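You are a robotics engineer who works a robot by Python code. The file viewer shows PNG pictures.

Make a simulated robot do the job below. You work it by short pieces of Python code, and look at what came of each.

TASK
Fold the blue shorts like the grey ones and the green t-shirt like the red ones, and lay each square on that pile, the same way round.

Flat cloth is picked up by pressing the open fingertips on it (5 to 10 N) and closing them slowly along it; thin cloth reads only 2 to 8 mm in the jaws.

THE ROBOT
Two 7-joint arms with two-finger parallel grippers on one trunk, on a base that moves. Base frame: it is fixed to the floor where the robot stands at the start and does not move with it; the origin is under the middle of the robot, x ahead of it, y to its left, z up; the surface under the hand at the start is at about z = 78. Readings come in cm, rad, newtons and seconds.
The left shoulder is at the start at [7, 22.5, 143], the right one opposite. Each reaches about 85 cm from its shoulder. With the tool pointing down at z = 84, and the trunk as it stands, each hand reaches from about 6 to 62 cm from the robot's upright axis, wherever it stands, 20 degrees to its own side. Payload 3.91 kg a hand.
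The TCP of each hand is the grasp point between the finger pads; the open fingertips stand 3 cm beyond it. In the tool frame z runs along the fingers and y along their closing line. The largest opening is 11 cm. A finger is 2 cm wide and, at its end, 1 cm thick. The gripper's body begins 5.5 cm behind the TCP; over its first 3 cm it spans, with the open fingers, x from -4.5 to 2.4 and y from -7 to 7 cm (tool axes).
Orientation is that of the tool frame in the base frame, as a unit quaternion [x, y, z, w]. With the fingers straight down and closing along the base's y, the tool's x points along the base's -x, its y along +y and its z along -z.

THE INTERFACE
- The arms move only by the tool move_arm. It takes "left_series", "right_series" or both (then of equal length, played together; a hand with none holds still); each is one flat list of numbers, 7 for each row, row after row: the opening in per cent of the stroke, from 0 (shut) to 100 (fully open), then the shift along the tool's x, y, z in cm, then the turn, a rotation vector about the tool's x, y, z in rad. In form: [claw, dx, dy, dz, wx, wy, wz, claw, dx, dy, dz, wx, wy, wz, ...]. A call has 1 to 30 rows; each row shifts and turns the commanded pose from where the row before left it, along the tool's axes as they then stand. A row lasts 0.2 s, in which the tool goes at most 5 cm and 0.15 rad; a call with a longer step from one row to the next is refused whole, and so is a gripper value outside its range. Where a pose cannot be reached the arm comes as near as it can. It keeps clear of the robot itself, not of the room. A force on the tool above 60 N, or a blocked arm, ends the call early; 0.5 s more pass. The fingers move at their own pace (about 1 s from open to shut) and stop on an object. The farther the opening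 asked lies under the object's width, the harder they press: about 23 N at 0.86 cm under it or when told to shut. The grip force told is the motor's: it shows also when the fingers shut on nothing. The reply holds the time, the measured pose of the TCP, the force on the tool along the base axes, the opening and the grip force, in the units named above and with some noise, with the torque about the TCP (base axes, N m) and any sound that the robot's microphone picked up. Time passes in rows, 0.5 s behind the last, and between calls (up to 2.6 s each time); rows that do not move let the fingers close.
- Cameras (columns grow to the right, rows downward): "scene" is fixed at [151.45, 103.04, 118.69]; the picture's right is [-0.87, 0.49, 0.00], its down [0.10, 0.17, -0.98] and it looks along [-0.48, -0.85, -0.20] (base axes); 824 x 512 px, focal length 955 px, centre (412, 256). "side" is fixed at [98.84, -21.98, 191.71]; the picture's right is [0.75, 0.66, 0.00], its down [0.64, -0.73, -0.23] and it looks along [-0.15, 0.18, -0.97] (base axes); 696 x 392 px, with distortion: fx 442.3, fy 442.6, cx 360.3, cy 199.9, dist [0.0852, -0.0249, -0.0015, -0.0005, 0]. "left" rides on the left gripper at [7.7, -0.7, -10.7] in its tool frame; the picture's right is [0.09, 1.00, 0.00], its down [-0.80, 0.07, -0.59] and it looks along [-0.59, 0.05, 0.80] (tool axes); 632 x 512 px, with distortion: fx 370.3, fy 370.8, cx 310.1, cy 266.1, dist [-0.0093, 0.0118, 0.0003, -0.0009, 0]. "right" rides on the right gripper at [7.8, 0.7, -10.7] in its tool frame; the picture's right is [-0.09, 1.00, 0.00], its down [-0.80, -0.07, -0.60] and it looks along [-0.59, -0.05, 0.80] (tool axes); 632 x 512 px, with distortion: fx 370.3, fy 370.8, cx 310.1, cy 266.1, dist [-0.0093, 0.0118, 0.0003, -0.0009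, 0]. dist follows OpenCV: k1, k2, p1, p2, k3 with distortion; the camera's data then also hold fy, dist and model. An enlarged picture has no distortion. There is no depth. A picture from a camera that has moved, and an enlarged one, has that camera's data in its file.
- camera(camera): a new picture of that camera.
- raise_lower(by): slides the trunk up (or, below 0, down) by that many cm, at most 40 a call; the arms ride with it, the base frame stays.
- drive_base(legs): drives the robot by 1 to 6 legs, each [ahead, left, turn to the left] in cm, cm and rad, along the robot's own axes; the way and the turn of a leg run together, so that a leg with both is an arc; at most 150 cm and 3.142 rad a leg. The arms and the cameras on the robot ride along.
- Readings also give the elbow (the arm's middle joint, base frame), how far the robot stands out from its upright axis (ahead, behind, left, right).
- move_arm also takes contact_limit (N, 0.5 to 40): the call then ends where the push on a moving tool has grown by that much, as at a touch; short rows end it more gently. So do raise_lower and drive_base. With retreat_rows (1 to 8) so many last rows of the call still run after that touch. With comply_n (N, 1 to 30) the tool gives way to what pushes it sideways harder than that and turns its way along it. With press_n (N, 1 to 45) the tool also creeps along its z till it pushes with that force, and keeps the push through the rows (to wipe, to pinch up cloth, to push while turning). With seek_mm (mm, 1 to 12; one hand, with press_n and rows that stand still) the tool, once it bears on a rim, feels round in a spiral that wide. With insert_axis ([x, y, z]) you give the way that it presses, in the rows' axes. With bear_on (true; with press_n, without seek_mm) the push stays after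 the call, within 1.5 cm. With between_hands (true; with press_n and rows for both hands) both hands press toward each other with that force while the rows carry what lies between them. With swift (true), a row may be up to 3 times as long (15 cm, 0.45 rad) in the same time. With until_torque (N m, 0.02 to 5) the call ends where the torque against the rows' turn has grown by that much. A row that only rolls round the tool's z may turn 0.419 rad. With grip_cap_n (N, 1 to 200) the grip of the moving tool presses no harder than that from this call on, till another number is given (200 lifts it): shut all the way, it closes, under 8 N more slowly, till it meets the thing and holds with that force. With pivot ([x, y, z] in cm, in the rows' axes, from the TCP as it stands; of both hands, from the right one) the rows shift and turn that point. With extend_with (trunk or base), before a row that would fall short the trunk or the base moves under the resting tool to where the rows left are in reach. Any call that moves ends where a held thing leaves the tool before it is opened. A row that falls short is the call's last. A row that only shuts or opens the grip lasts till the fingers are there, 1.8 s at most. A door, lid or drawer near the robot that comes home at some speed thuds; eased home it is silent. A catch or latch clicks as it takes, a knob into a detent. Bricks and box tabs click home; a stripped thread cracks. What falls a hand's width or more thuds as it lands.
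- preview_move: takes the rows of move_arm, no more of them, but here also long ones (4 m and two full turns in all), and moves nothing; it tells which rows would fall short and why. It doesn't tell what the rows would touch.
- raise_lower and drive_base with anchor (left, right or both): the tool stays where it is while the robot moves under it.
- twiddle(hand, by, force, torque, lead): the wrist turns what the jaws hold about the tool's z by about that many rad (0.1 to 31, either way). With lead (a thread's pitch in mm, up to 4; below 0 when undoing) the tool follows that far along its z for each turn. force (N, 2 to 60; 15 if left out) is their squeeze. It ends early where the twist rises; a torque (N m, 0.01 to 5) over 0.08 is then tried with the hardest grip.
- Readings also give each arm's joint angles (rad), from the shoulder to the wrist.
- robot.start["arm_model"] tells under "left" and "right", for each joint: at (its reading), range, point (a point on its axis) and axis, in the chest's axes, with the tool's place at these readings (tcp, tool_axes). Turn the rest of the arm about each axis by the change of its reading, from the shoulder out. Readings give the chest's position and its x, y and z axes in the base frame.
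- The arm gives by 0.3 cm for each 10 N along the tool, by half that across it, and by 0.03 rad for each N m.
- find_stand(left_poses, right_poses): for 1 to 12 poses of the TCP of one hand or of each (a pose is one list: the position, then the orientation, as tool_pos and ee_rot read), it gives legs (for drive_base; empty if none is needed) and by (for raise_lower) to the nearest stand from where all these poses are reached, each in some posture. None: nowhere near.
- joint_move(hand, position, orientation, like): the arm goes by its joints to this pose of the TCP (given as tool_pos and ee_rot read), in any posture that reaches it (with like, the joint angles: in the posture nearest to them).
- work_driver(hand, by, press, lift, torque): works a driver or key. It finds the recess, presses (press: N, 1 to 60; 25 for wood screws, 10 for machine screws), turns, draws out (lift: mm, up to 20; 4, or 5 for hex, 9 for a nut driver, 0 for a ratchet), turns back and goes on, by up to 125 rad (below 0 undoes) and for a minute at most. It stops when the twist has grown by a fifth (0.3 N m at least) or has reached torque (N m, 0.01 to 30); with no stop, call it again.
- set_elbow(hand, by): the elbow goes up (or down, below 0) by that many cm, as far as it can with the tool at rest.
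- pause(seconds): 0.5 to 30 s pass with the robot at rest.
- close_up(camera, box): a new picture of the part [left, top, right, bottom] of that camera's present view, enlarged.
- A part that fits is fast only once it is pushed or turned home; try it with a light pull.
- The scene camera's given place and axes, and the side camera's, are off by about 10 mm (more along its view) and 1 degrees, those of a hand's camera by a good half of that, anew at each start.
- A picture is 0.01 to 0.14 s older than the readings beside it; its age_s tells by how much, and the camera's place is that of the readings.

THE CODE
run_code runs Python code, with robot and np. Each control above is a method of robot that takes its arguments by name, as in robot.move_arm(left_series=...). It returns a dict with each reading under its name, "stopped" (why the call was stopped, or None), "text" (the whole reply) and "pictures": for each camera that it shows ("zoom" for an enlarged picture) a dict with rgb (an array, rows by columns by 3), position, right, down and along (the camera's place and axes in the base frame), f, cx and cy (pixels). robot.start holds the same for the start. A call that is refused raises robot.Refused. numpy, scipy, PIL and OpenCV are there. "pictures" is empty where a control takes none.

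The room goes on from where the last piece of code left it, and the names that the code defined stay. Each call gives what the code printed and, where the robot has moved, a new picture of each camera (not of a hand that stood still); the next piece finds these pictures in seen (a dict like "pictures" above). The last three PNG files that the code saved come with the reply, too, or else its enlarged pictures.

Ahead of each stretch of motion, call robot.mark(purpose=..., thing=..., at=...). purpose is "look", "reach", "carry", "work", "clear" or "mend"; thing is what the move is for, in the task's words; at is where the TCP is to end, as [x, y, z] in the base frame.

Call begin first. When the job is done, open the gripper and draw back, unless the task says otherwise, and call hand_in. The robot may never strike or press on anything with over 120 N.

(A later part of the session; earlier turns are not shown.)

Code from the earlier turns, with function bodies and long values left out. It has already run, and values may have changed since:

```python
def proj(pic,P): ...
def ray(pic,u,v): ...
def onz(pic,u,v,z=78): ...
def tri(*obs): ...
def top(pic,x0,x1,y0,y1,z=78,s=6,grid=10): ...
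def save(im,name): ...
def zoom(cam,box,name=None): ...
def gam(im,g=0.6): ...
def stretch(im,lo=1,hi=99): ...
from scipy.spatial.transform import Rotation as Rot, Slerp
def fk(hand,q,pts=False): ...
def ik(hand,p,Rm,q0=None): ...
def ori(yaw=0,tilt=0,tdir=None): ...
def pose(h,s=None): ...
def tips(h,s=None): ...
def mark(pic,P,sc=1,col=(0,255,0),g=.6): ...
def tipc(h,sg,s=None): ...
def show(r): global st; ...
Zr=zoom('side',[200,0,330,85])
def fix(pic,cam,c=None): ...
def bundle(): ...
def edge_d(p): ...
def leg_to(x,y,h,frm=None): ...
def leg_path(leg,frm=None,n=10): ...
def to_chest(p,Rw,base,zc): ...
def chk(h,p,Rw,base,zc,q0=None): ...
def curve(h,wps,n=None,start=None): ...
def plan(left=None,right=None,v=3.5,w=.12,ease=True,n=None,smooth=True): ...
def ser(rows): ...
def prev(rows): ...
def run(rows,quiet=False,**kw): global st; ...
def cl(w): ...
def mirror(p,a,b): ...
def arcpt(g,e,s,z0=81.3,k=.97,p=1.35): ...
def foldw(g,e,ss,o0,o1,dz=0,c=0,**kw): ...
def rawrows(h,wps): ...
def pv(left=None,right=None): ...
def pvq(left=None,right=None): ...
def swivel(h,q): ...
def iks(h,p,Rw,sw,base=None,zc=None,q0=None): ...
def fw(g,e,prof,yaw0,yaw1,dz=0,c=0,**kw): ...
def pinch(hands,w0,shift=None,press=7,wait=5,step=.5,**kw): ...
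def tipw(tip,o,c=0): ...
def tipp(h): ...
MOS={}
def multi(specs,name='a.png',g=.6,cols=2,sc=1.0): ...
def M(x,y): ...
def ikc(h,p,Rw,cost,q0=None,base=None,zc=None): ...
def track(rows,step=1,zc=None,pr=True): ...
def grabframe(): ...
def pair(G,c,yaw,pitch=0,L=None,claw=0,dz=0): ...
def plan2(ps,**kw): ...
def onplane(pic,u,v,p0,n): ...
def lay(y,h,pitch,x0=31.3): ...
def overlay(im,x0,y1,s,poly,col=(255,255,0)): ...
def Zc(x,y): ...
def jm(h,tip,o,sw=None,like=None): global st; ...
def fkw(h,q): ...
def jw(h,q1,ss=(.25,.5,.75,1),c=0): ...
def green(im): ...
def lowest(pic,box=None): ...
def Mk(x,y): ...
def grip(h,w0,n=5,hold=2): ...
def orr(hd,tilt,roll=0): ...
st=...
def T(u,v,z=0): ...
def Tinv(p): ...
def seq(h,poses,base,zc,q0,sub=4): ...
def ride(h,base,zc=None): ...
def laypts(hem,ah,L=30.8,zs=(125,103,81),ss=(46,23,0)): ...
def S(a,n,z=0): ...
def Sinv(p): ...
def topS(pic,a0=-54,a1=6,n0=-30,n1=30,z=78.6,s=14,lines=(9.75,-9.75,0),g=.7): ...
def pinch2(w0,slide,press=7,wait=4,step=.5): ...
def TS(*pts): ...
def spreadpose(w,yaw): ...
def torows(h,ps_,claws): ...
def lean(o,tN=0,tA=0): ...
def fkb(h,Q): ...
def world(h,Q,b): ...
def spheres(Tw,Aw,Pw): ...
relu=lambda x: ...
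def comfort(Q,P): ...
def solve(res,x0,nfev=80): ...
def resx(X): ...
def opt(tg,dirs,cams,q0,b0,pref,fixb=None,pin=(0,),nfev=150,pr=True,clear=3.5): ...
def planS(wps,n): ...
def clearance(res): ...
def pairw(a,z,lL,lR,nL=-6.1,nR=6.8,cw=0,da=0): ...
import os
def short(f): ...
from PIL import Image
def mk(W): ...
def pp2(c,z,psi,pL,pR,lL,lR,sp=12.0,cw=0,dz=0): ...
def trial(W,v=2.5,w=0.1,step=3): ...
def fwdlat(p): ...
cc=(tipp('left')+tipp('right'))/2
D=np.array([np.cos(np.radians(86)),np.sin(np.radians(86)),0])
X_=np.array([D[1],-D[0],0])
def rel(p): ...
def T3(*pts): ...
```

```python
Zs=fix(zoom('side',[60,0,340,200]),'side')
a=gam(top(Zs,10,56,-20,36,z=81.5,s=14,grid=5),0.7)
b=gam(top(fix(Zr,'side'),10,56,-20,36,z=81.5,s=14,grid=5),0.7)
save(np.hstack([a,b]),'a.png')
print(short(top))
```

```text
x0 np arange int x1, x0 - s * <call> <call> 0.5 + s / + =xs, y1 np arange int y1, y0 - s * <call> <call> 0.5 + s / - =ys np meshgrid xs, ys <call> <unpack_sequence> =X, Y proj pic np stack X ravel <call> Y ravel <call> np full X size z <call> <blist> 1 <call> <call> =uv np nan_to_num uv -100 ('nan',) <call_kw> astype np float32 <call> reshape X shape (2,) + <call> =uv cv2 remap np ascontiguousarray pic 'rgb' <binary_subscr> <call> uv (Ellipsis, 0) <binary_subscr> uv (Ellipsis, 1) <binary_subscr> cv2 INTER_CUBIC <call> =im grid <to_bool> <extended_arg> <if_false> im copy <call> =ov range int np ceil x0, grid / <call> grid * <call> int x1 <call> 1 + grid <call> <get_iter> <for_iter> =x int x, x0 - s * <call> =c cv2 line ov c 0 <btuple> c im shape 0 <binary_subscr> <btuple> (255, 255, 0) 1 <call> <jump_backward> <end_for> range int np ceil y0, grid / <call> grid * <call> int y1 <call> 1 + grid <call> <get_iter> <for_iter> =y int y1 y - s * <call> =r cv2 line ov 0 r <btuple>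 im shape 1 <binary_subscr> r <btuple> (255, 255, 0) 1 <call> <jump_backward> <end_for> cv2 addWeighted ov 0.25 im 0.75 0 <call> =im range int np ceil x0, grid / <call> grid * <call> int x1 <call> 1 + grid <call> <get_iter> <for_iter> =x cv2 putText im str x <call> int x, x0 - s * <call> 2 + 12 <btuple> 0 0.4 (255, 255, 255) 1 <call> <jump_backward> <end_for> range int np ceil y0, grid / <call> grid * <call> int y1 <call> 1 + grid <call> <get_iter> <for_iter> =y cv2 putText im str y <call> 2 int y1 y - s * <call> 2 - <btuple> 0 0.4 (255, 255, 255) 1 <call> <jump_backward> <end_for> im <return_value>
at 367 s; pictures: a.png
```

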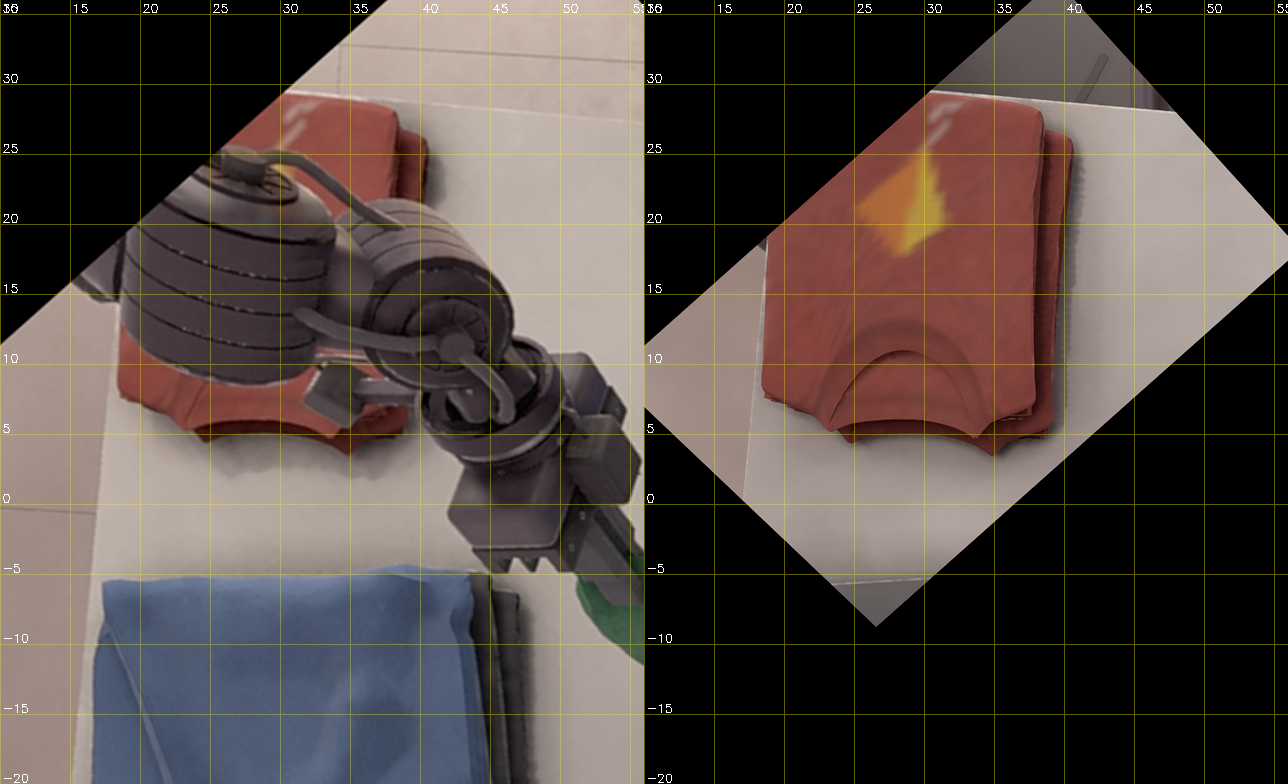

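```python
PSI=87.5
def cx(y): return 28.5+(y-5)*0.04
def layW(pend=68,p0=35,lL=-6,lR=8):
    W=[(0.5,105.5,p0),(0.8,100.3,p0+3),(6,99.8,p0+6),(11.5,98.3,p0+9),(15.3,95.3,p0+13),(19.3,91.5,0.5*(p0+13+pend)-2),(22.8,87.4,pend-7),(25.3,84.2,pend)]
    return [pp2((cx(y),y),z,PSI,-p,-p,lL,lR) for y,z,p in W]
def simseq(pairs,base,zc,q0,sub=3,start=None):
    res={}
    for k,h in enumerate(['left','right']):
        q=np.array(q0[h]);Q=[]
        ps=[p[k] for p in pairs]
        if start is not None: ps=[start[k]]+ps
        for a,b in zip(ps[:-1],ps[1:]):
            sl=Slerp([0,1],Rot.concatenate([a[1],b[1]]))
            for t in np.arange(1,sub+1)/sub:
                er,q,el=chk(h,a[0]*(1-t)+b[0]*t,sl(t),base,zc,q)
            e=fk(h,q,True)[2][3]
            Q.append(np.r_[q,er,el[2],e[0],abs(e[1])])
        res[h]=np.array(Q)
    return res
def rep(res,step=1):
    for h in res:
        a=res[h]
        print(h,'err',a[:,7].max(),'\n q2',a[::step,1],'\n q4',a[::step,3],'\n q5',a[::step,4],'\n q6',a[::step,5],'\n q7',a[::step,6],'\n F',a[::step,9].round(),'L',a[::step,10].round())
    print('clear',clearance(res))
def ride(base,zc):
    b0=st['robot x, y, heading'];dz=zc-st['chest position'][2]
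    Rz=Rot.from_euler('z',base[2]-b0[2]);out=[]
    for h in['left','right']:
        p,R=pose(h)
        out.append((Rz.apply(p-np.array([b0[0],b0[1],0]))+[base[0],base[1],dz],Rz*R,0))
    return out
q0={h:st[h+'_joint angles'] for h in ['left','right']}
for by,zc,pend in [(62,140.8,68),(62,132,68),(56,140.8,60)]:
    base=[cx(by),by,np.radians(PSI-180)]
    print('----',by,zc,pend)
    rep(simseq(layW(pend),base,zc,q0,sub=4,start=ride(base,zc)))
```

```text
---- 62 140.8 68
left err 0.0 
 q2 [0.52 0.52 0.6  0.63 0.51 0.35 0.26 0.32] 
 q4 [1.57 1.54 1.75 1.9  1.92 1.75 1.49 1.23] 
 q5 [-0.92 -0.68 -0.59 -0.39 -0.01  1.05  1.44  1.45] 
 q6 [-0.62 -0.69 -0.85 -1.02 -1.14 -1.22 -1.12 -0.69] 
 q7 [ 0.81  0.71  0.73  0.68  0.64 -0.12 -0.42 -0.62] 
 F [33. 33. 31. 31. 33. 31. 27. 17.] L [36. 36. 38. 39. 36. 32. 29. 30.]
right err 0.0 
 q2 [0.54 0.56 0.66 0.73 0.66 0.37 0.28 0.31] 
 q4 [1.56 1.54 1.76 1.91 1.92 1.75 1.5  1.24] 
 q5 [-0.96 -0.67 -0.52 -0.21  0.3   1.04  1.4   1.45] 
 q6 [-0.76 -0.77 -0.9  -1.02 -1.08 -1.17 -1.08 -0.71] 
 q7 [ 0.56  0.41  0.41  0.3   0.14 -0.11 -0.39 -0.57] 
 F [31. 29. 27. 26. 28. 31. 27. 18.] L [36. 37. 39. 41. 39. 32. 30. 30.]
clear [4.7 4.7 4.7 4.7 4.7 4.7 4.7 4.7]
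---- 62 132 68
left err 0.0 
 q2 [0.53 0.56 0.63 0.67 0.66 0.32 0.13 0.06] 
 q4 [1.64 1.66 1.88 2.05 2.13 2.11 1.99 1.81] 
 q5 [-1.18 -0.98 -0.98 -0.94 -0.6  -0.25 -0.51 -0.76] 
 q6 [-0.56 -0.67 -0.82 -1.01 -1.18 -1.41 -1.6  -1.8 ] 
 q7 [0.93 0.85 0.95 1.01 0.91 1.11 1.48 1.71] 
 F [33. 33. 32. 30. 31. 36. 36. 33.] L [36. 37. 39. 40. 40. 31. 25. 23.]
right err 0.0 
 q2 [0.51 0.57 0.66 0.74 0.77 0.25 0.09 0.05] 
 q4 [1.62 1.65 1.88 2.07 2.15 2.11 1.98 1.79] 
 q5 [-1.28 -1.02 -0.99 -0.84 -0.27 -0.24 -0.69 -0.88] 
 q6 [-0.71 -0.79 -0.91 -1.07 -1.17 -1.38 -1.59 -1.8 ] 
 q7 [0.76 0.63 0.7  0.68 0.49 1.19 1.67 1.84] 
 F [32. 31. 29. 27. 28. 36. 36. 33.] L [36. 37. 39. 41. 42. 29. 24. 23.]
clear [4.7 4.7 4.7 4.7 4.7 4.7 4.7 3. ]
---- 56 140.8 60
left err 0.0 
 q2 [ 0.6   0.6   0.65  0.62  0.39  0.08 -0.06 -0.06] 
 q4 [1.8  1.76 1.93 2.05 2.04 1.92 1.7  1.48] 
 q5 [-0.99 -0.72 -0.61 -0.34 -0.03 -0.66 -1.27 -1.28] 
 q6 [-0.73 -0.82 -0.99 -1.16 -1.29 -1.45 -1.52 -1.73] 
 q7 [0.95 0.8  0.8  0.76 0.85 1.65 2.26 2.25] 
 F [32. 31. 30. 31. 34. 35. 32. 28.] L [38. 38. 39. 39. 33. 24. 20. 20.]
right err 0.0 
 q2 [0.62 0.65 0.73 0.75 0.49 0.37 0.38 0.4 ] 
 q4 [1.79 1.77 1.94 2.06 2.03 1.83 1.67 1.44] 
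 q5 [-1.04 -0.68 -0.47 -0.01  0.52  1.36  1.45  1.45] 
 q6 [-0.85 -0.89 -1.02 -1.13 -1.23 -1.18 -1.03 -0.68] 
 q7 [ 0.7   0.5   0.44  0.3   0.26 -0.44 -0.58 -0.72] 
 F [29. 28. 26. 27. 32. 29. 24. 15.] L [38. 39. 41. 41. 36. 32. 32. 33.]
clear [4.7 4.7 4.7 4.7 4.7 4.7 2.9 2.9]
at 367 s; pictures: none, as the robot has not moved
```

```python
for by in (62,66,70,74):
  for zc in (140.8,134,126):
    for pend in (58,68):
        base=[cx(by),by,np.radians(PSI-180)]
        res=simseq(layW(pend),base,zc,q0,sub=3,start=ride(base,zc))
        a=np.vstack([res['left'],res['right']])
        print(by,zc,pend,'err',a[:,7].max(),'|q6|',abs(a[:,5]).max().round(2),'q2min',a[:,1].min().round(2),'q4',a[:,3].min().round(2),a[:,3].max().round(2),'|q5|',abs(a[:,4]).max().round(2),'end L',res['left'][-1,:7],'R',res['right'][-1,4:7],'cl',clearance(res).min())
```

```text
62 140.8 58 err 0.0 |q6| 1.25 q2min 0.25 q4 1.43 1.92 |q5| 1.35 end L [ 0.74  0.25 -2.55  1.43  1.35 -1.12 -0.32] R [ 1.33 -1.07 -0.3 ] cl 4.7
62 140.8 68 err 0.0 |q6| 1.22 q2min 0.26 q4 1.23 1.92 |q5| 1.45 end L [ 0.39  0.32 -2.15  1.23  1.45 -0.69 -0.62] R [ 1.45 -0.71 -0.57] cl 4.7
62 134 58 err 0.0 |q6| 1.58 q2min 0.05 q4 1.61 2.1 |q5| 1.45 end L [ 1.22  0.05 -2.55  1.83 -0.81 -1.58  1.79] R [ 1.45 -0.9  -0.76] cl 4.7
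62 134 68 err 0.0 |q6| 1.8 q2min 0.02 q4 1.61 2.1 |q5| 1.21 end L [ 1.09  0.03 -2.55  1.71 -0.88 -1.79  1.84] R [-1.02 -1.8   1.97] cl 1.2
62 126 58 err 0.0 |q6| 1.67 q2min 0.19 q4 1.62 2.28 |q5| 1.44 end L [ 1.26  0.31 -2.3   2.11 -0.9  -1.67  1.59] R [-0.38 -1.61  1.34] cl 4.7
62 126 68 err 0.0 |q6| 1.88 q2min 0.12 q4 1.62 2.27 |q5| 1.44 end L [ 1.19  0.23 -2.37  2.01 -0.89 -1.88  1.64] R [-0.58 -1.82  1.52] cl 4.7
66 140.8 58 err 0.0 |q6| 1.19 q2min 0.26 q4 1.37 1.82 |q5| 1.11 end L [ 0.85  0.26 -2.55  1.44  1.11 -1.13 -0.09] R [ 1.1  -1.08 -0.09] cl 4.7
66 140.8 68 err 0.0 |q6| 1.21 q2min 0.18 q4 1.18 1.82 |q5| 1.41 end L [ 0.67  0.18 -2.55  1.18  1.41 -1.05 -0.32] R [ 1.4  -1.01 -0.3 ] cl 4.7
66 134 58 err 0.6 |q6| 1.45 q2min -0.03 q4 1.44 2.0 |q5| 1.31 end L [ 1.27 -0.03 -2.55  1.75 -1.02 -1.45  2.02] R [ 1.31 -1.14 -0.36] cl 4.2
66 134 68 err 0.2 |q6| 1.69 q2min -0.03 q4 1.44 2.0 |q5| 1.45 end L [ 1.11 -0.02 -2.53  1.6  -1.2  -1.69  2.15] R [ 1.45 -0.75 -0.75] cl 3.6
66 126 58 err 0.0 |q6| 1.5 q2min 0.17 q4 1.44 2.2 |q5| 1.36 end L [ 1.49  0.23 -2.51  2.09 -0.35 -1.5   1.27] R [-0.44 -1.48  1.41] cl 4.7
66 126 68 err 0.0 |q6| 1.71 q2min 0.1 q4 1.44 2.19 |q5| 1.36 end L [ 1.4   0.13 -2.55  2.   -0.52 -1.71  1.48] R [-0.65 -1.7   1.61] cl 4.7
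70 140.8 58 err 0.0 |q6| 1.12 q2min 0.26 q4 1.18 1.71 |q5| 0.93 end L [ 0.96  0.26 -2.55  1.42  0.84 -1.12  0.17] R [ 0.93 -0.97 -0.06] cl 4.7
70 140.8 68 err 0.0 |q6| 1.14 q2min 0.19 q4 1.18 1.71 |q5| 1.22 end L [ 0.76  0.19 -2.55  1.18  1.22 -1.07 -0.14] R [ 1.22 -0.99 -0.17] cl 4.7
70 134 58 err 0.0 |q6| 1.2 q2min 0.33 q4 1.24 1.9 |q5| 1.07 end L [ 1.1   0.33 -2.55  1.69  0.98 -1.2  -0.03] R [ 0.98 -1.15 -0.04] cl 4.7
70 134 68 err 0.0 |q6| 1.21 q2min 0.27 q4 1.24 1.89 |q5| 1.45 end L [ 0.86  0.28 -2.49  1.47  1.45 -1.06 -0.48] R [ 1.43 -1.07 -0.41] cl 4.7
70 126 58 err 0.0 |q6| 1.38 q2min 0.24 q4 1.24 2.09 |q5| 1.27 end L [ 1.55  0.24 -2.55  2.02 -0.22 -1.38  1.17] R [ 1.09 -1.24 -0.21] cl 4.7
70 126 68 err 0.0 |q6| 1.59 q2min 0.1 q4 1.24 2.09 |q5| 1.45 end L [ 1.46  0.1  -2.55  1.93 -0.62 -1.59  1.6 ] R [ 1.45 -0.86 -0.87] cl 4.7
74 140.8 58 err 0.0 |q6| 1.09 q2min 0.23 q4 0.94 1.59 |q5| 0.83 end L [ 1.05  0.23 -2.55  1.38  0.58 -1.09  0.42] R [ 0.78 -0.88 -0.04] cl 4.7
74 140.8 68 err 0.0 |q6| 1.11 q2min 0.18 q4 0.94 1.59 |q5| 1.07 end L [ 0.85  0.18 -2.55  1.15  1.01 -1.06  0.06] R [ 1.07 -0.88 -0.12] cl 4.7
74 134 58 err 0.0 |q6| 1.18 q2min 0.29 q4 1.01 1.79 |q5| 1.0 end L [ 1.23  0.31 -2.55  1.66  0.57 -1.18  0.37] R [ 0.79 -1.03 -0.04] cl 4.7
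74 134 68 err 0.0 |q6| 1.19 q2min 0.26 q4 1.01 1.78 |q5| 1.2 end L [ 1.    0.26 -2.55  1.45  1.2  -1.13 -0.18] R [ 1.19 -1.07 -0.19] cl 4.7
74 126 58 err 0.0 |q6| 1.27 q2min 0.27 q4 1.0 1.99 |q5| 1.19 end L [ 1.53  0.33 -2.53  1.94  0.11 -1.27  0.78] R [ 0.62 -1.19  0.17] cl 4.7
74 126 68 err 0.2 |q6| 1.45 q2min -0.03 q4 1.0 1.98 |q5| 1.35 end L [ 1.49 -0.03 -2.55  1.8  -1.05 -1.45  2.05] R [ 1.35 -1.15 -0.41] cl 4.4
at 367 s; pictures: none, as the robot has not moved
```

```python
fs=sorted(os.listdir('pics'));print(len(fs),fs[:12],fs[-5:])
im=Image.open('pics/'+fs[-1]);print(im.info if hasattr(im,'info') else None)
print(short(proj))
```

```text
1376 ['000_left.json', '000_left.png', '000_right.json', '000_right.png', '000_scene.json', '000_scene.png', '000_side.json', '000_side.png', '001_left.json', '001_left.png', '001_right.json', '001_right.png'] ['578_zoom.png', '579_zoom.json', '579_zoom.png', '580_zoom.json', '580_zoom.png']
{}
np atleast_2d np array P float <call> <call> =P P np array pic 'position' <binary_subscr> <call> - =d d np array pic 'right' <binary_subscr> <call> @ =x, d np array pic 'down' <binary_subscr> <call> @ =y, d np array pic 'along' <binary_subscr> <call> @ =z np where z 0.001 <compare_op> z np nan <call> =z x, z / =x, y z / =y 'dist' pic <contains_op> <if_false> pic 'dist' <binary_subscr> <if_none> pic 'dist' <binary_subscr> <unpack_sequence> =k1, k2 =p1, p2 =k3, x x * y, y * + =r2 1 k1, r2 * + k2, r2 2 ** * + k3, r2 3 ** * + =s r2 1.6 <compare_op> =bad x, s * 2 p1 * x * y * + p2, r2 2 x * x * + * + y, s * p1, r2 2 y * y * + * + 2 p2 * x * y * + =y, x np where bad np nan x <call> =x np stack pic 'f' <binary_subscr> x * pic 'cx' <binary_subscr> + pic get 'fy' pic 'f' <binary_subscr> <call> y * pic 'cy' <binary_subscr> + <blist> -1 <call> <return_value>
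at 367 s; pictures: none, as the robot has not moved
```

```python
import json
j=json.load(open('pics/000_left.json'));print(j)
G=np.array([[x,y,0] for x in range(5,60,10) for y in range(70,101,10)],float)
sc_=[]
for f in fs:
    if f.endswith('.json') and 'zoom' not in f:
        j=json.load(open('pics/'+f))
        if 'position' not in j: continue
        uv=proj(j,G)
        W_,H_=(632,300) if ('left' in f or 'right' in f) else (824,512)
        ok=((uv[:,0]>0)&(uv[:,0]<W_)&(uv[:,1]>0)&(uv[:,1]<H_)).sum()
        if ok: sc_.append((int(ok),f))
print(sorted(sc_)[::-1][:30],len(G))
```

```text
{'position': [35.75, 7.87, 109.85], 'right': [-0.088, 0.9961, 0.0014], 'down': [0.8016, 0.0699, 0.5938], 'along': [0.5914, 0.0533, -0.8046], 'f': 370.3, 'cx': 310.1, 'cy': 266.1, 'fy': 370.8, 'dist': [-0.0093, 0.0118, 0.0003, -0.0009, 0], 'model': 'radial', 'age_s': 0.041}
[(24, '486_left.json'), (24, '482_left.json'), (23, '527_left.json'), (23, '523_left.json'), (23, '479_right.json'), (22, '575_side.json'), (22, '571_side.json'), (22, '568_side.json'), (22, '564_side.json'), (22, '562_side.json'), (22, '554_side.json'), (22, '547_side.json'), (22, '547_left.json'), (22, '543_left.json'), (22, '540_side.json'), (22, '540_left.json'), (22, '534_side.json'), (22, '534_left.json'), (22, '530_left.json'), (22, '527_side.json'), (22, '520_side.json'), (22, '513_side.json'), (22, '506_side.json'), (22, '500_side.json'), (22, '498_side.json'), (22, '495_side.json'), (22, '486_side.json'), (22, '479_side.json'), (22, '472_side.json'), (22, '470_side.json')] 24
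at 367 s; pictures: none, as the robot has not moved
```

```python
def lp(n):
    j=json.load(open('pics/'+n+'.json'));j['rgb']=np.array(Image.open('pics/'+n+'.png').convert('RGB'));return j
ims=[]
for n in ['575_side','000_side','486_left','527_left','479_right','547_left']:
    ims.append(gam(top(lp(n),-40,100,20,140,z=0,s=4,grid=20),0.7))
save(np.vstack([np.hstack(ims[:3]),np.hstack(ims[3:])]),'a.png')
```

```text
at 367 s; pictures: a.png
```

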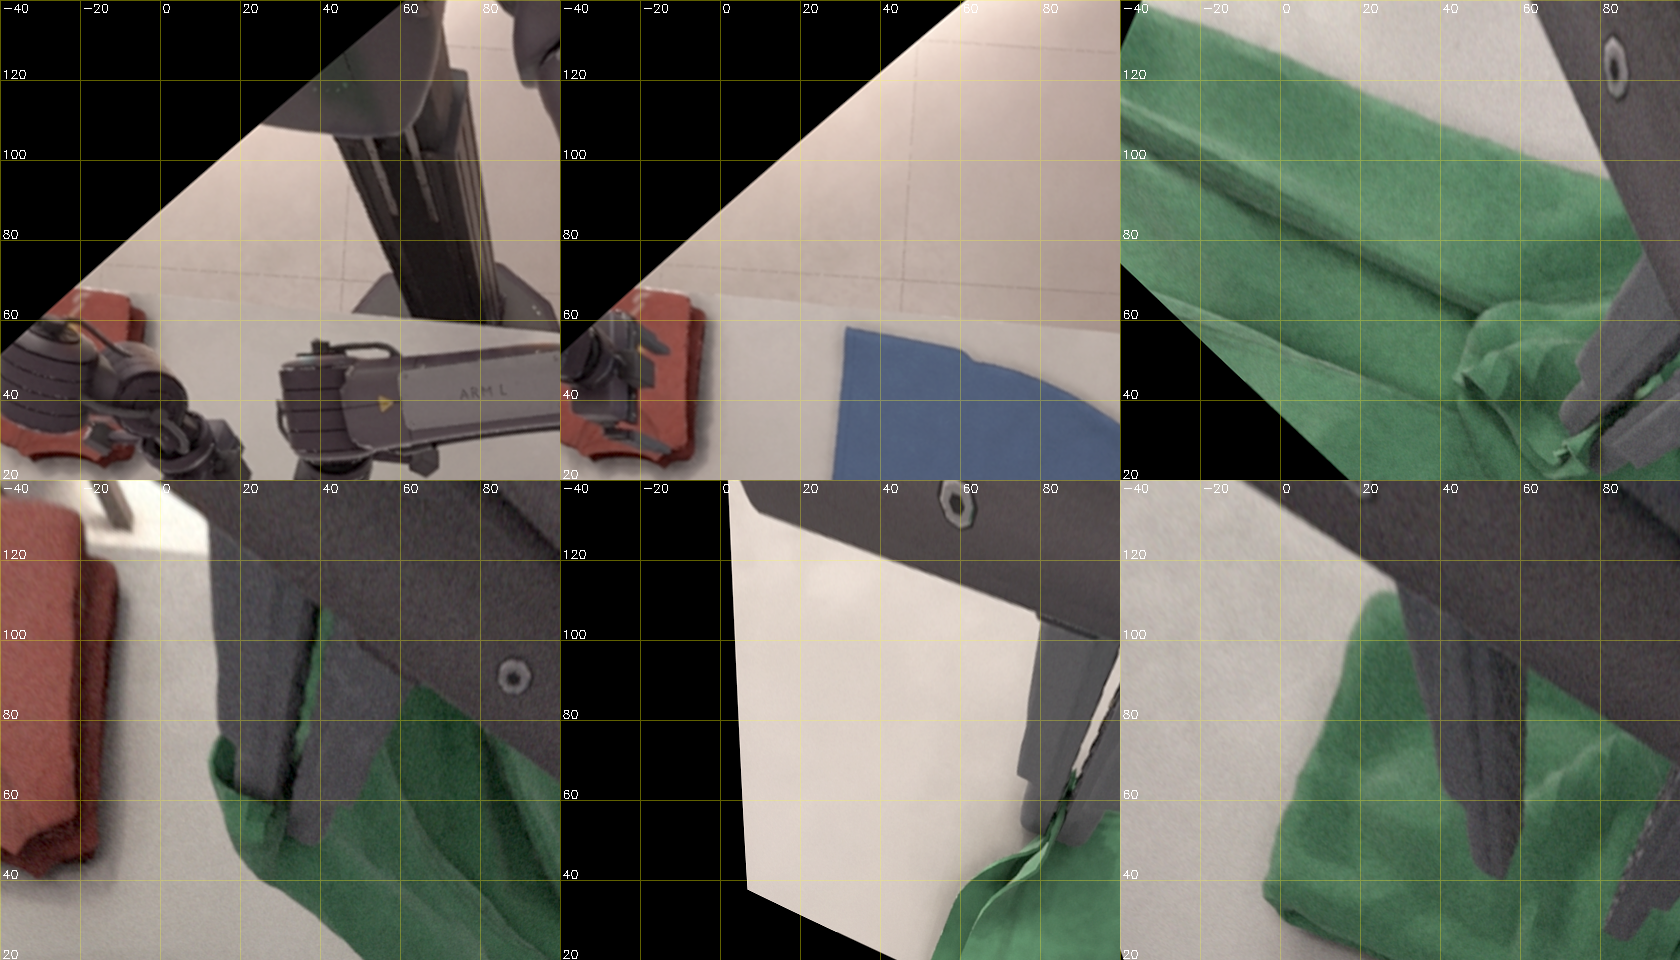

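```python
for by in (62,65,68):
    zc=144.3;pend=66
    base=[cx(by),by,np.radians(PSI-180)]
    res=simseq(layW(pend),base,zc,q0,sub=3,start=ride(base,zc))
    a=np.vstack([res['left'],res['right']])
    print(by,zc,pend,'err',a[:,7].max(),'|q6|',abs(a[:,5]).max().round(2),'q2min',a[:,1].min().round(2),'q4',a[:,3].min().round(2),a[:,3].max().round(2),'|q5|',abs(a[:,4]).max().round(2),'end L',res['left'][-1,:7],'R',res['right'][-1,4:7],'cl',clearance(res).min())
f_,l_=fwdlat(cc);print(f_,l_)
h1=st['robot x, y, heading'][2]+np.radians(PSI-86)
def base_for(c,h): return np.array(c)-f_*np.array([np.cos(h),np.sin(h)])-l_*np.array([-np.sin(h),np.cos(h)])
b1=base_for((56,1.0),h1);b2=base_for((28.4,1.5),h1);print(b1,b2,h1)
l1=leg_to(b1[0],b1[1],h1);l2=leg_to(b2[0],b2[1],h1,frm=[b1[0],b1[1],h1]);print(l1,l2)
print(edge_d(b1),edge_d(b2))
```

```text
62 144.3 66 err 0.0 |q6| 1.19 q2min 0.15 q4 1.06 1.82 |q5| 1.39 end L [ 0.55  0.15 -2.55  1.06  1.39 -1.03 -0.27] R [ 1.38 -0.99 -0.25] cl 4.7
65 144.3 66 err 0.0 |q6| 1.17 q2min 0.16 q4 1.07 1.74 |q5| 1.27 end L [ 0.62  0.16 -2.55  1.07  1.27 -1.04 -0.16] R [ 1.27 -1.   -0.15] cl 4.7
68 144.3 66 err 0.0 |q6| 1.12 q2min 0.16 q4 1.07 1.66 |q5| 1.16 end L [ 0.68  0.16 -2.55  1.07  1.14 -1.05 -0.03] R [ 1.16 -0.93 -0.11] cl 4.7
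47.62387744759055 -0.548747713459535
[62.58 48.17] [34.98 48.67] -1.697820061220085
[-8.369205443171412, -16.281354841616274, 0.02617993877991487] [3.00046316400209, -27.440977038025935, 0.0]
20.120644663763475 18.021036198474018
at 367 s; pictures: none, as the robot has not moved
```

```python
robot.mark(purpose='carry',thing='green t-shirt',at=[34.4,2.6,108.0])
st=robot.raise_lower(by=3.5)
st=robot.drive_base(legs=[[float(x) for x in l1],[float(x) for x in l2]]);show(st)
print(tipp('left'),tipp('right'))
```

```text
t 371.9 stopped None base [36.09, 48.91, -1.703] chest z 144.18
  left [ 35.64   2.47 107.92] z [-0.13 -0.46 -0.88] y [-0.04 -0.88  0.47] F [-1.4 -0.2 -2.1] w 0.78 g 17.4 elb [68.3, 11.9, 135.9]
  right [ 22.93   3.07 107.87] z [ 0.12 -0.47 -0.87] y [ 0.04  0.88 -0.47] F [ 0.6  1.3 -0.7] w 0.71 g 20.4 elb [-7.7, 27.5, 130.3]
  >> stops so far: 2
[ 35.26   1.08 105.29] [ 23.3    1.65 105.25]
at 372 s; pictures: scene, right, left, side
```

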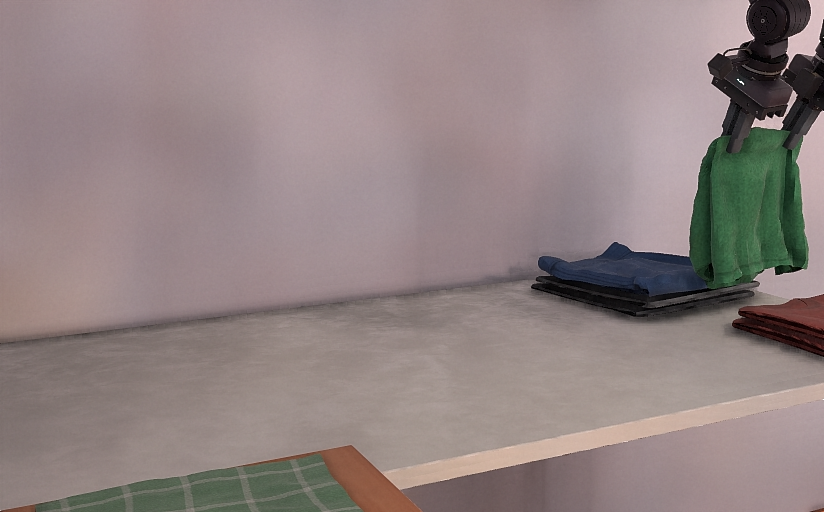

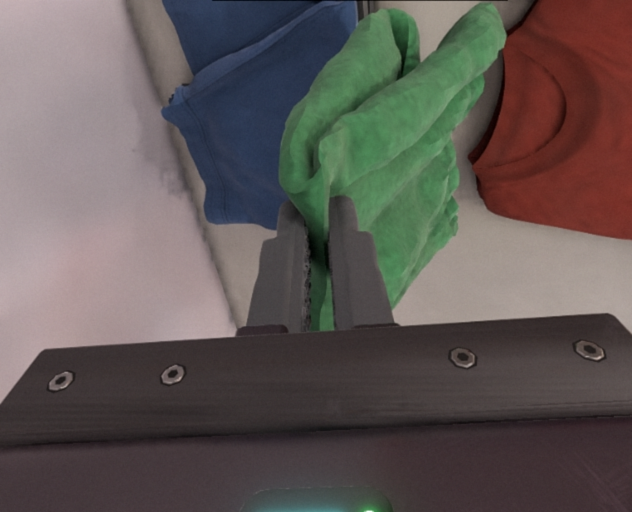

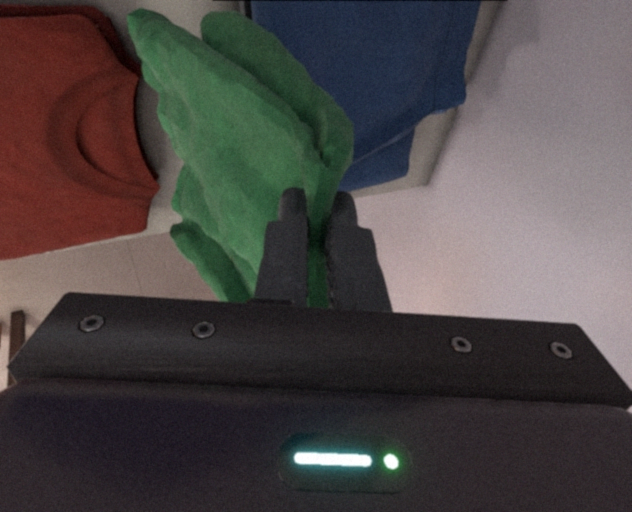

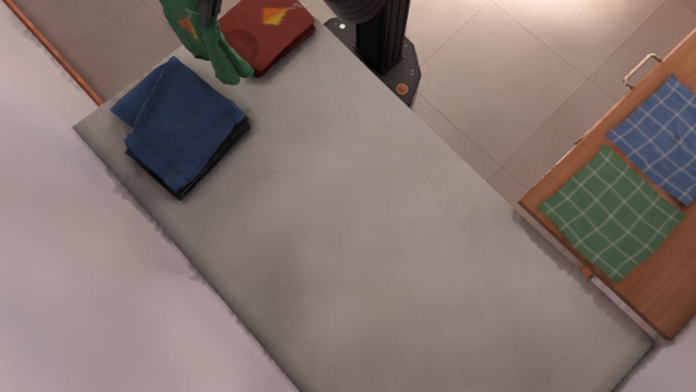

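```python
lg=[float(x) for x in leg_to(cx(65),65,np.radians(PSI-180))];print(lg)
robot.mark(purpose='carry',thing='green t-shirt',at=[float(x) for x in pose('left')[0]])
st=robot.drive_base(legs=[lg],anchor='both');show(st)
print(tipp('left'),tipp('right'))
P=multi([('scene',[660,200,824,380]),('side',[150,0,330,110]),('left',[0,0,400,324]),('right',[232,0,632,324])],'a.png',g=0.7,cols=2,sc=1.4)
```

```text
[-15.577236949127995, -6.584892810099318, 0.08857044190524532]
t 376.8 stopped None base [30.82, 64.84, -1.606] chest z 144.2
  left [ 36.38   2.68 107.94] z [-0.12 -0.46 -0.88] y [-0.03 -0.88  0.47] F [-1.7  1.  -1.3] w 0.78 g 16.8 elb [64.2, 29.9, 137.5]
  right [ 23.72   3.17 107.92] z [ 0.13 -0.47 -0.87] y [ 0.03  0.88 -0.47] F [-0.7  1.9 -3. ] w 0.71 g 20.5 elb [-3.3, 34.0, 131.4]
  >> stops so far: 2
[ 36.02   1.29 105.31] [ 24.11   1.75 105.3 ]
at 378 s; pictures: scene, right, left, side, a.png
```

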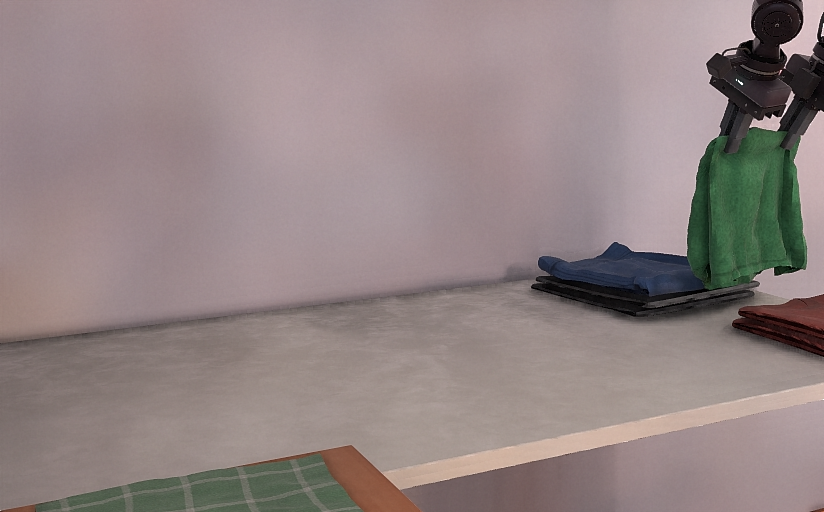

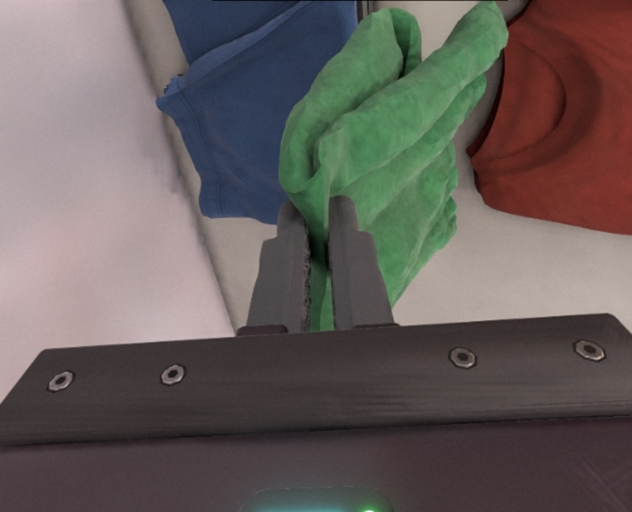

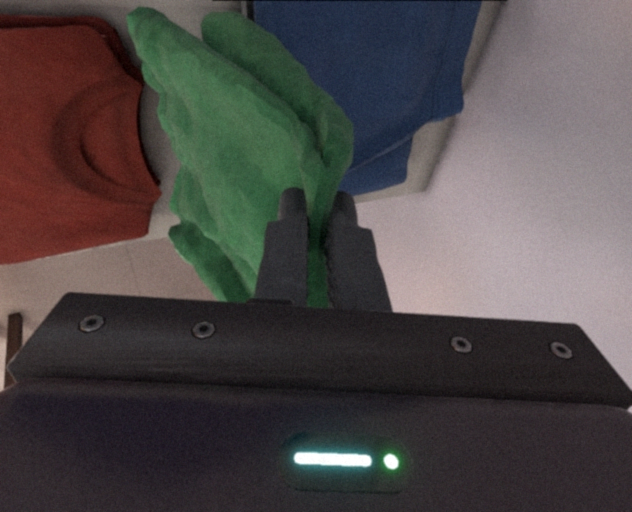

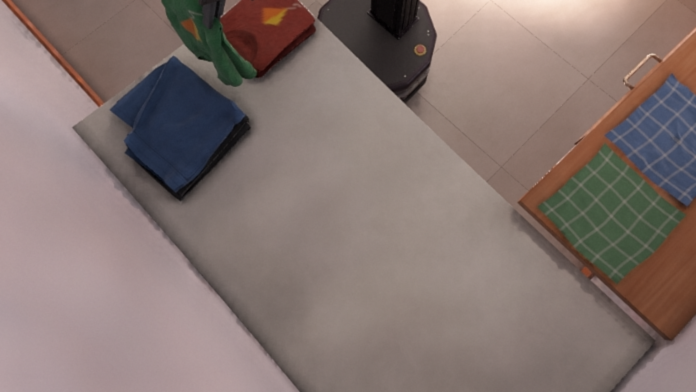

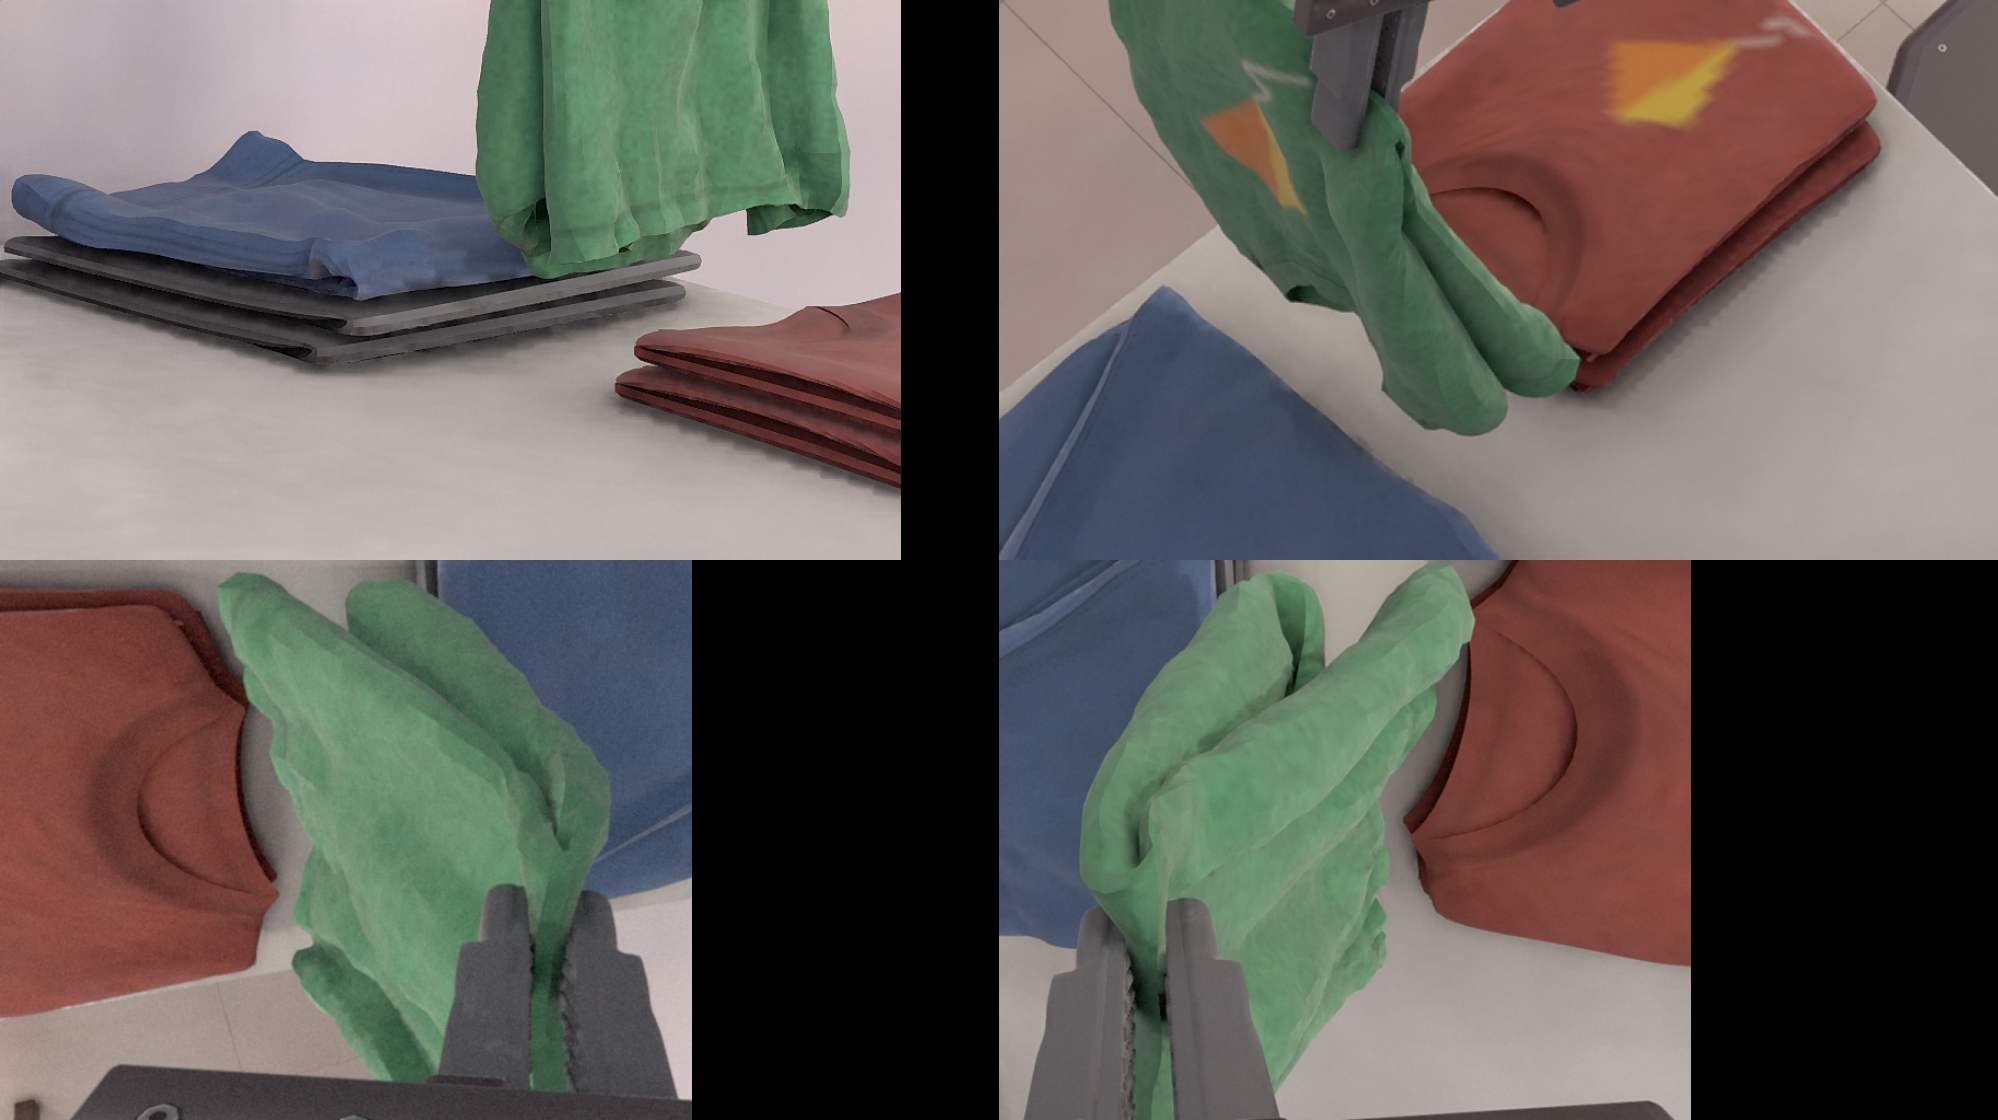

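```python
cc=(tipp('left')+tipp('right'))/2
D=np.array([np.cos(np.radians(PSI)),np.sin(np.radians(PSI)),0]);X_=np.array([D[1],-D[0],0])
print('neck +x');T3((246,706),(1405,822))
print('neck front');T3((138,805),(1576,738),(1545,222))
print('shoulder +x');T3((170,612),(1436,912),(1612,352),(636,348))
print('hem L');T3((218,590),(1580,358),(553,262))
print('hem R');T3((293,962),(1474,620),(846,212))
print('neck L');T3((1383,388),(530,274))
print('neck R');T3((1288,298),(700,232))
print('shoulder L');T3((1478,434),(385,582),(492,228))
ims=[]
for c in ['left','right']:
    p=fix(robot.camera(camera=c)['pictures'][c],c)
    ims.append(gam(top(p,12,46,-8,32,z=81.5,s=18,grid=5),0.7))
save(np.hstack(ims),'b.png')
```

```text
neck +x
[33.5  4.4 79.8] [  3.3   3.  -25.5] [0.36 0.36]
neck front
[28.8 11.1 79.3] [ -1.7   9.5 -26.1] [0.25 0.26 0.31]
shoulder +x
[38.1  7.1 81.3] [  7.7   5.9 -24. ] [0.11 0.38 0.47 0.16]
hem L
[39.9  4.8 85.5] [  9.7   3.7 -19.8] [0.61 0.6  1.16]
hem R
[22.   6.  85.9] [ -8.2   4.2 -19.4] [0.03 0.24 0.24]
neck L
[32.6 -3.1 82.8] [  2.8  -4.5 -22.5] [1.38 1.38]
neck R
[23.8 -1.7 83.4] [ -6.1  -3.5 -21.9] [0.44 0.44]
shoulder L
[39.2 -1.3 85.9] [  9.3  -2.4 -19.4] [0.55 0.47 0.14]
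at 378 s; pictures: b.png
```

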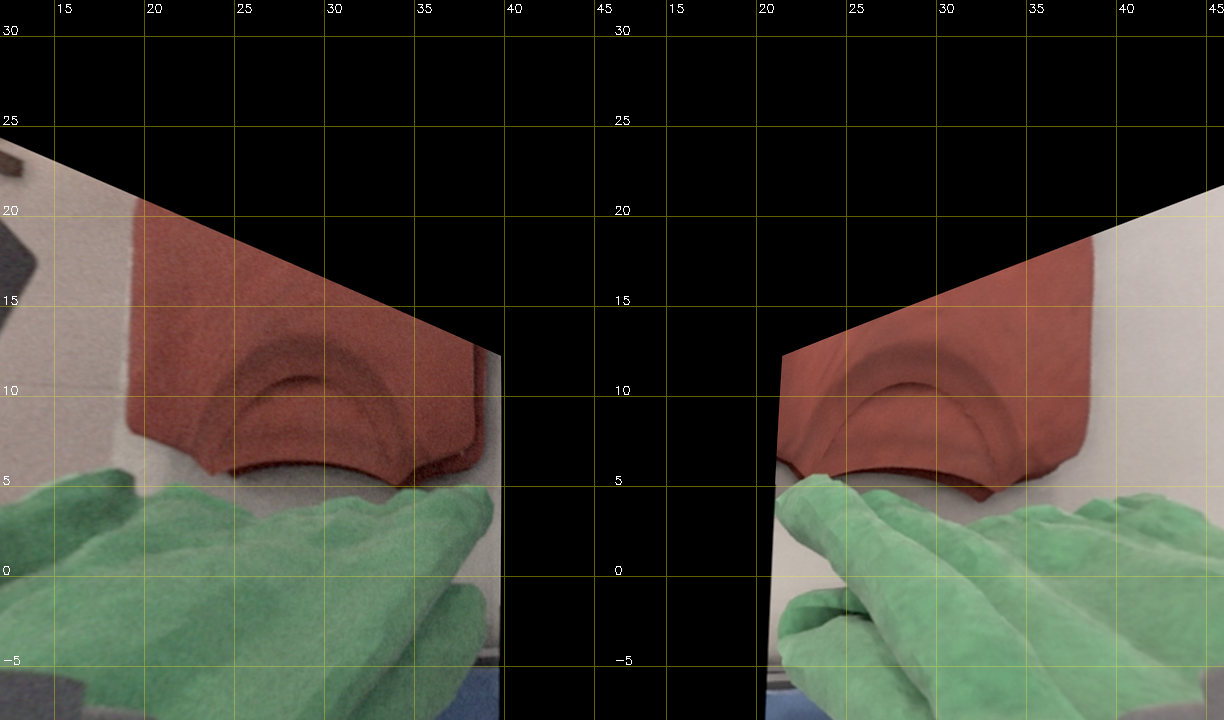

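```python
def cx(y): return 28.7+(y-5)*0.035
def LW(W,cw=0,lL=-6,lR=8):
    pr=[pp2((cx(y),y),z,PSI,-p,-p,lL,lR,cw=cw) for y,z,p in W]
    return [p[0] for p in pr],[p[1] for p in pr]
W=[(1.1,102.0,32),(1.6,100.0,35),(6.5,99.6,39),(12.0,98.2,43),(16.2,95.3,47)]
Ls,Rs=LW(W)
rows=plan(left=Ls,right=Rs,v=1.3,w=0.08)
res=track(rows,3,pr=False);rep(res,3)
r=prev(rows)
if 'every row' in r['text']:
    robot.mark(purpose='carry',thing='green t-shirt',at=[float(x) for x in Ls[-1][0]])
    r=run(rows)
    P=multi([('scene',[660,200,824,380]),('side',[160,0,330,110]),('left',None),('right',None)],'a.png',g=0.7,cols=2,sc=1.4)
```

```text
left err 0.0 
 q2 [0.45 0.42 0.47 0.54 0.57 0.56 0.5 ] 
 q4 [1.35 1.32 1.43 1.6  1.71 1.77 1.77] 
 q5 [-0.9  -0.73 -0.59 -0.5  -0.36 -0.15  0.05] 
 q6 [-0.48 -0.54 -0.64 -0.78 -0.89 -0.98 -1.05] 
 q7 [0.72 0.65 0.64 0.64 0.61 0.56 0.53] 
 F [34. 33. 33. 32. 31. 31. 32.] L [34. 33. 34. 36. 37. 37. 36.]
right err 0.0 
 q2 [0.42 0.46 0.52 0.6  0.66 0.67 0.63] 
 q4 [1.32 1.33 1.44 1.61 1.73 1.78 1.77] 
 q5 [-0.96 -0.74 -0.58 -0.44 -0.25  0.02  0.27] 
 q6 [-0.66 -0.67 -0.74 -0.83 -0.91 -0.96 -0.99] 
 q7 [0.47 0.38 0.35 0.33 0.28 0.18 0.1 ] 
 F [32. 31. 29. 28. 27. 27. 27.] L [33. 34. 36. 38. 39. 40. 39.]
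clear [4.7 4.7 4.7 4.7 4.7 4.7 4.7 4.7 4.7 4.7 4.7 4.7 4.7 4.7 4.7 4.7 4.7 4.7 4.7]
rows 19 | every row is in reach
t 382.0 stopped None base [30.82, 64.84, -1.606] chest z 144.21
  left [35.5  18.11 97.37] z [-0.14 -0.72 -0.68] y [-0.03 -0.68  0.73] F [-1.4 -2.  -2.3] w 0.78 g 17.1 elb [65.5, 31.7, 133.8]
  right [22.77 18.68 97.36] z [ 0.11 -0.73 -0.68] y [ 0.03  0.68 -0.73] F [-2.4  1.3  0. ] w 0.71 g 19.8 elb [-9.1, 39.2, 129.1]
  >> left joints allow a turn about the tool's z of: [4.189, -4.712] | right joints allow a turn about the tool's z of: [4.712, -4.189] | stops so far: 2
at 383 s; pictures: scene, right, left, side, a.png
```

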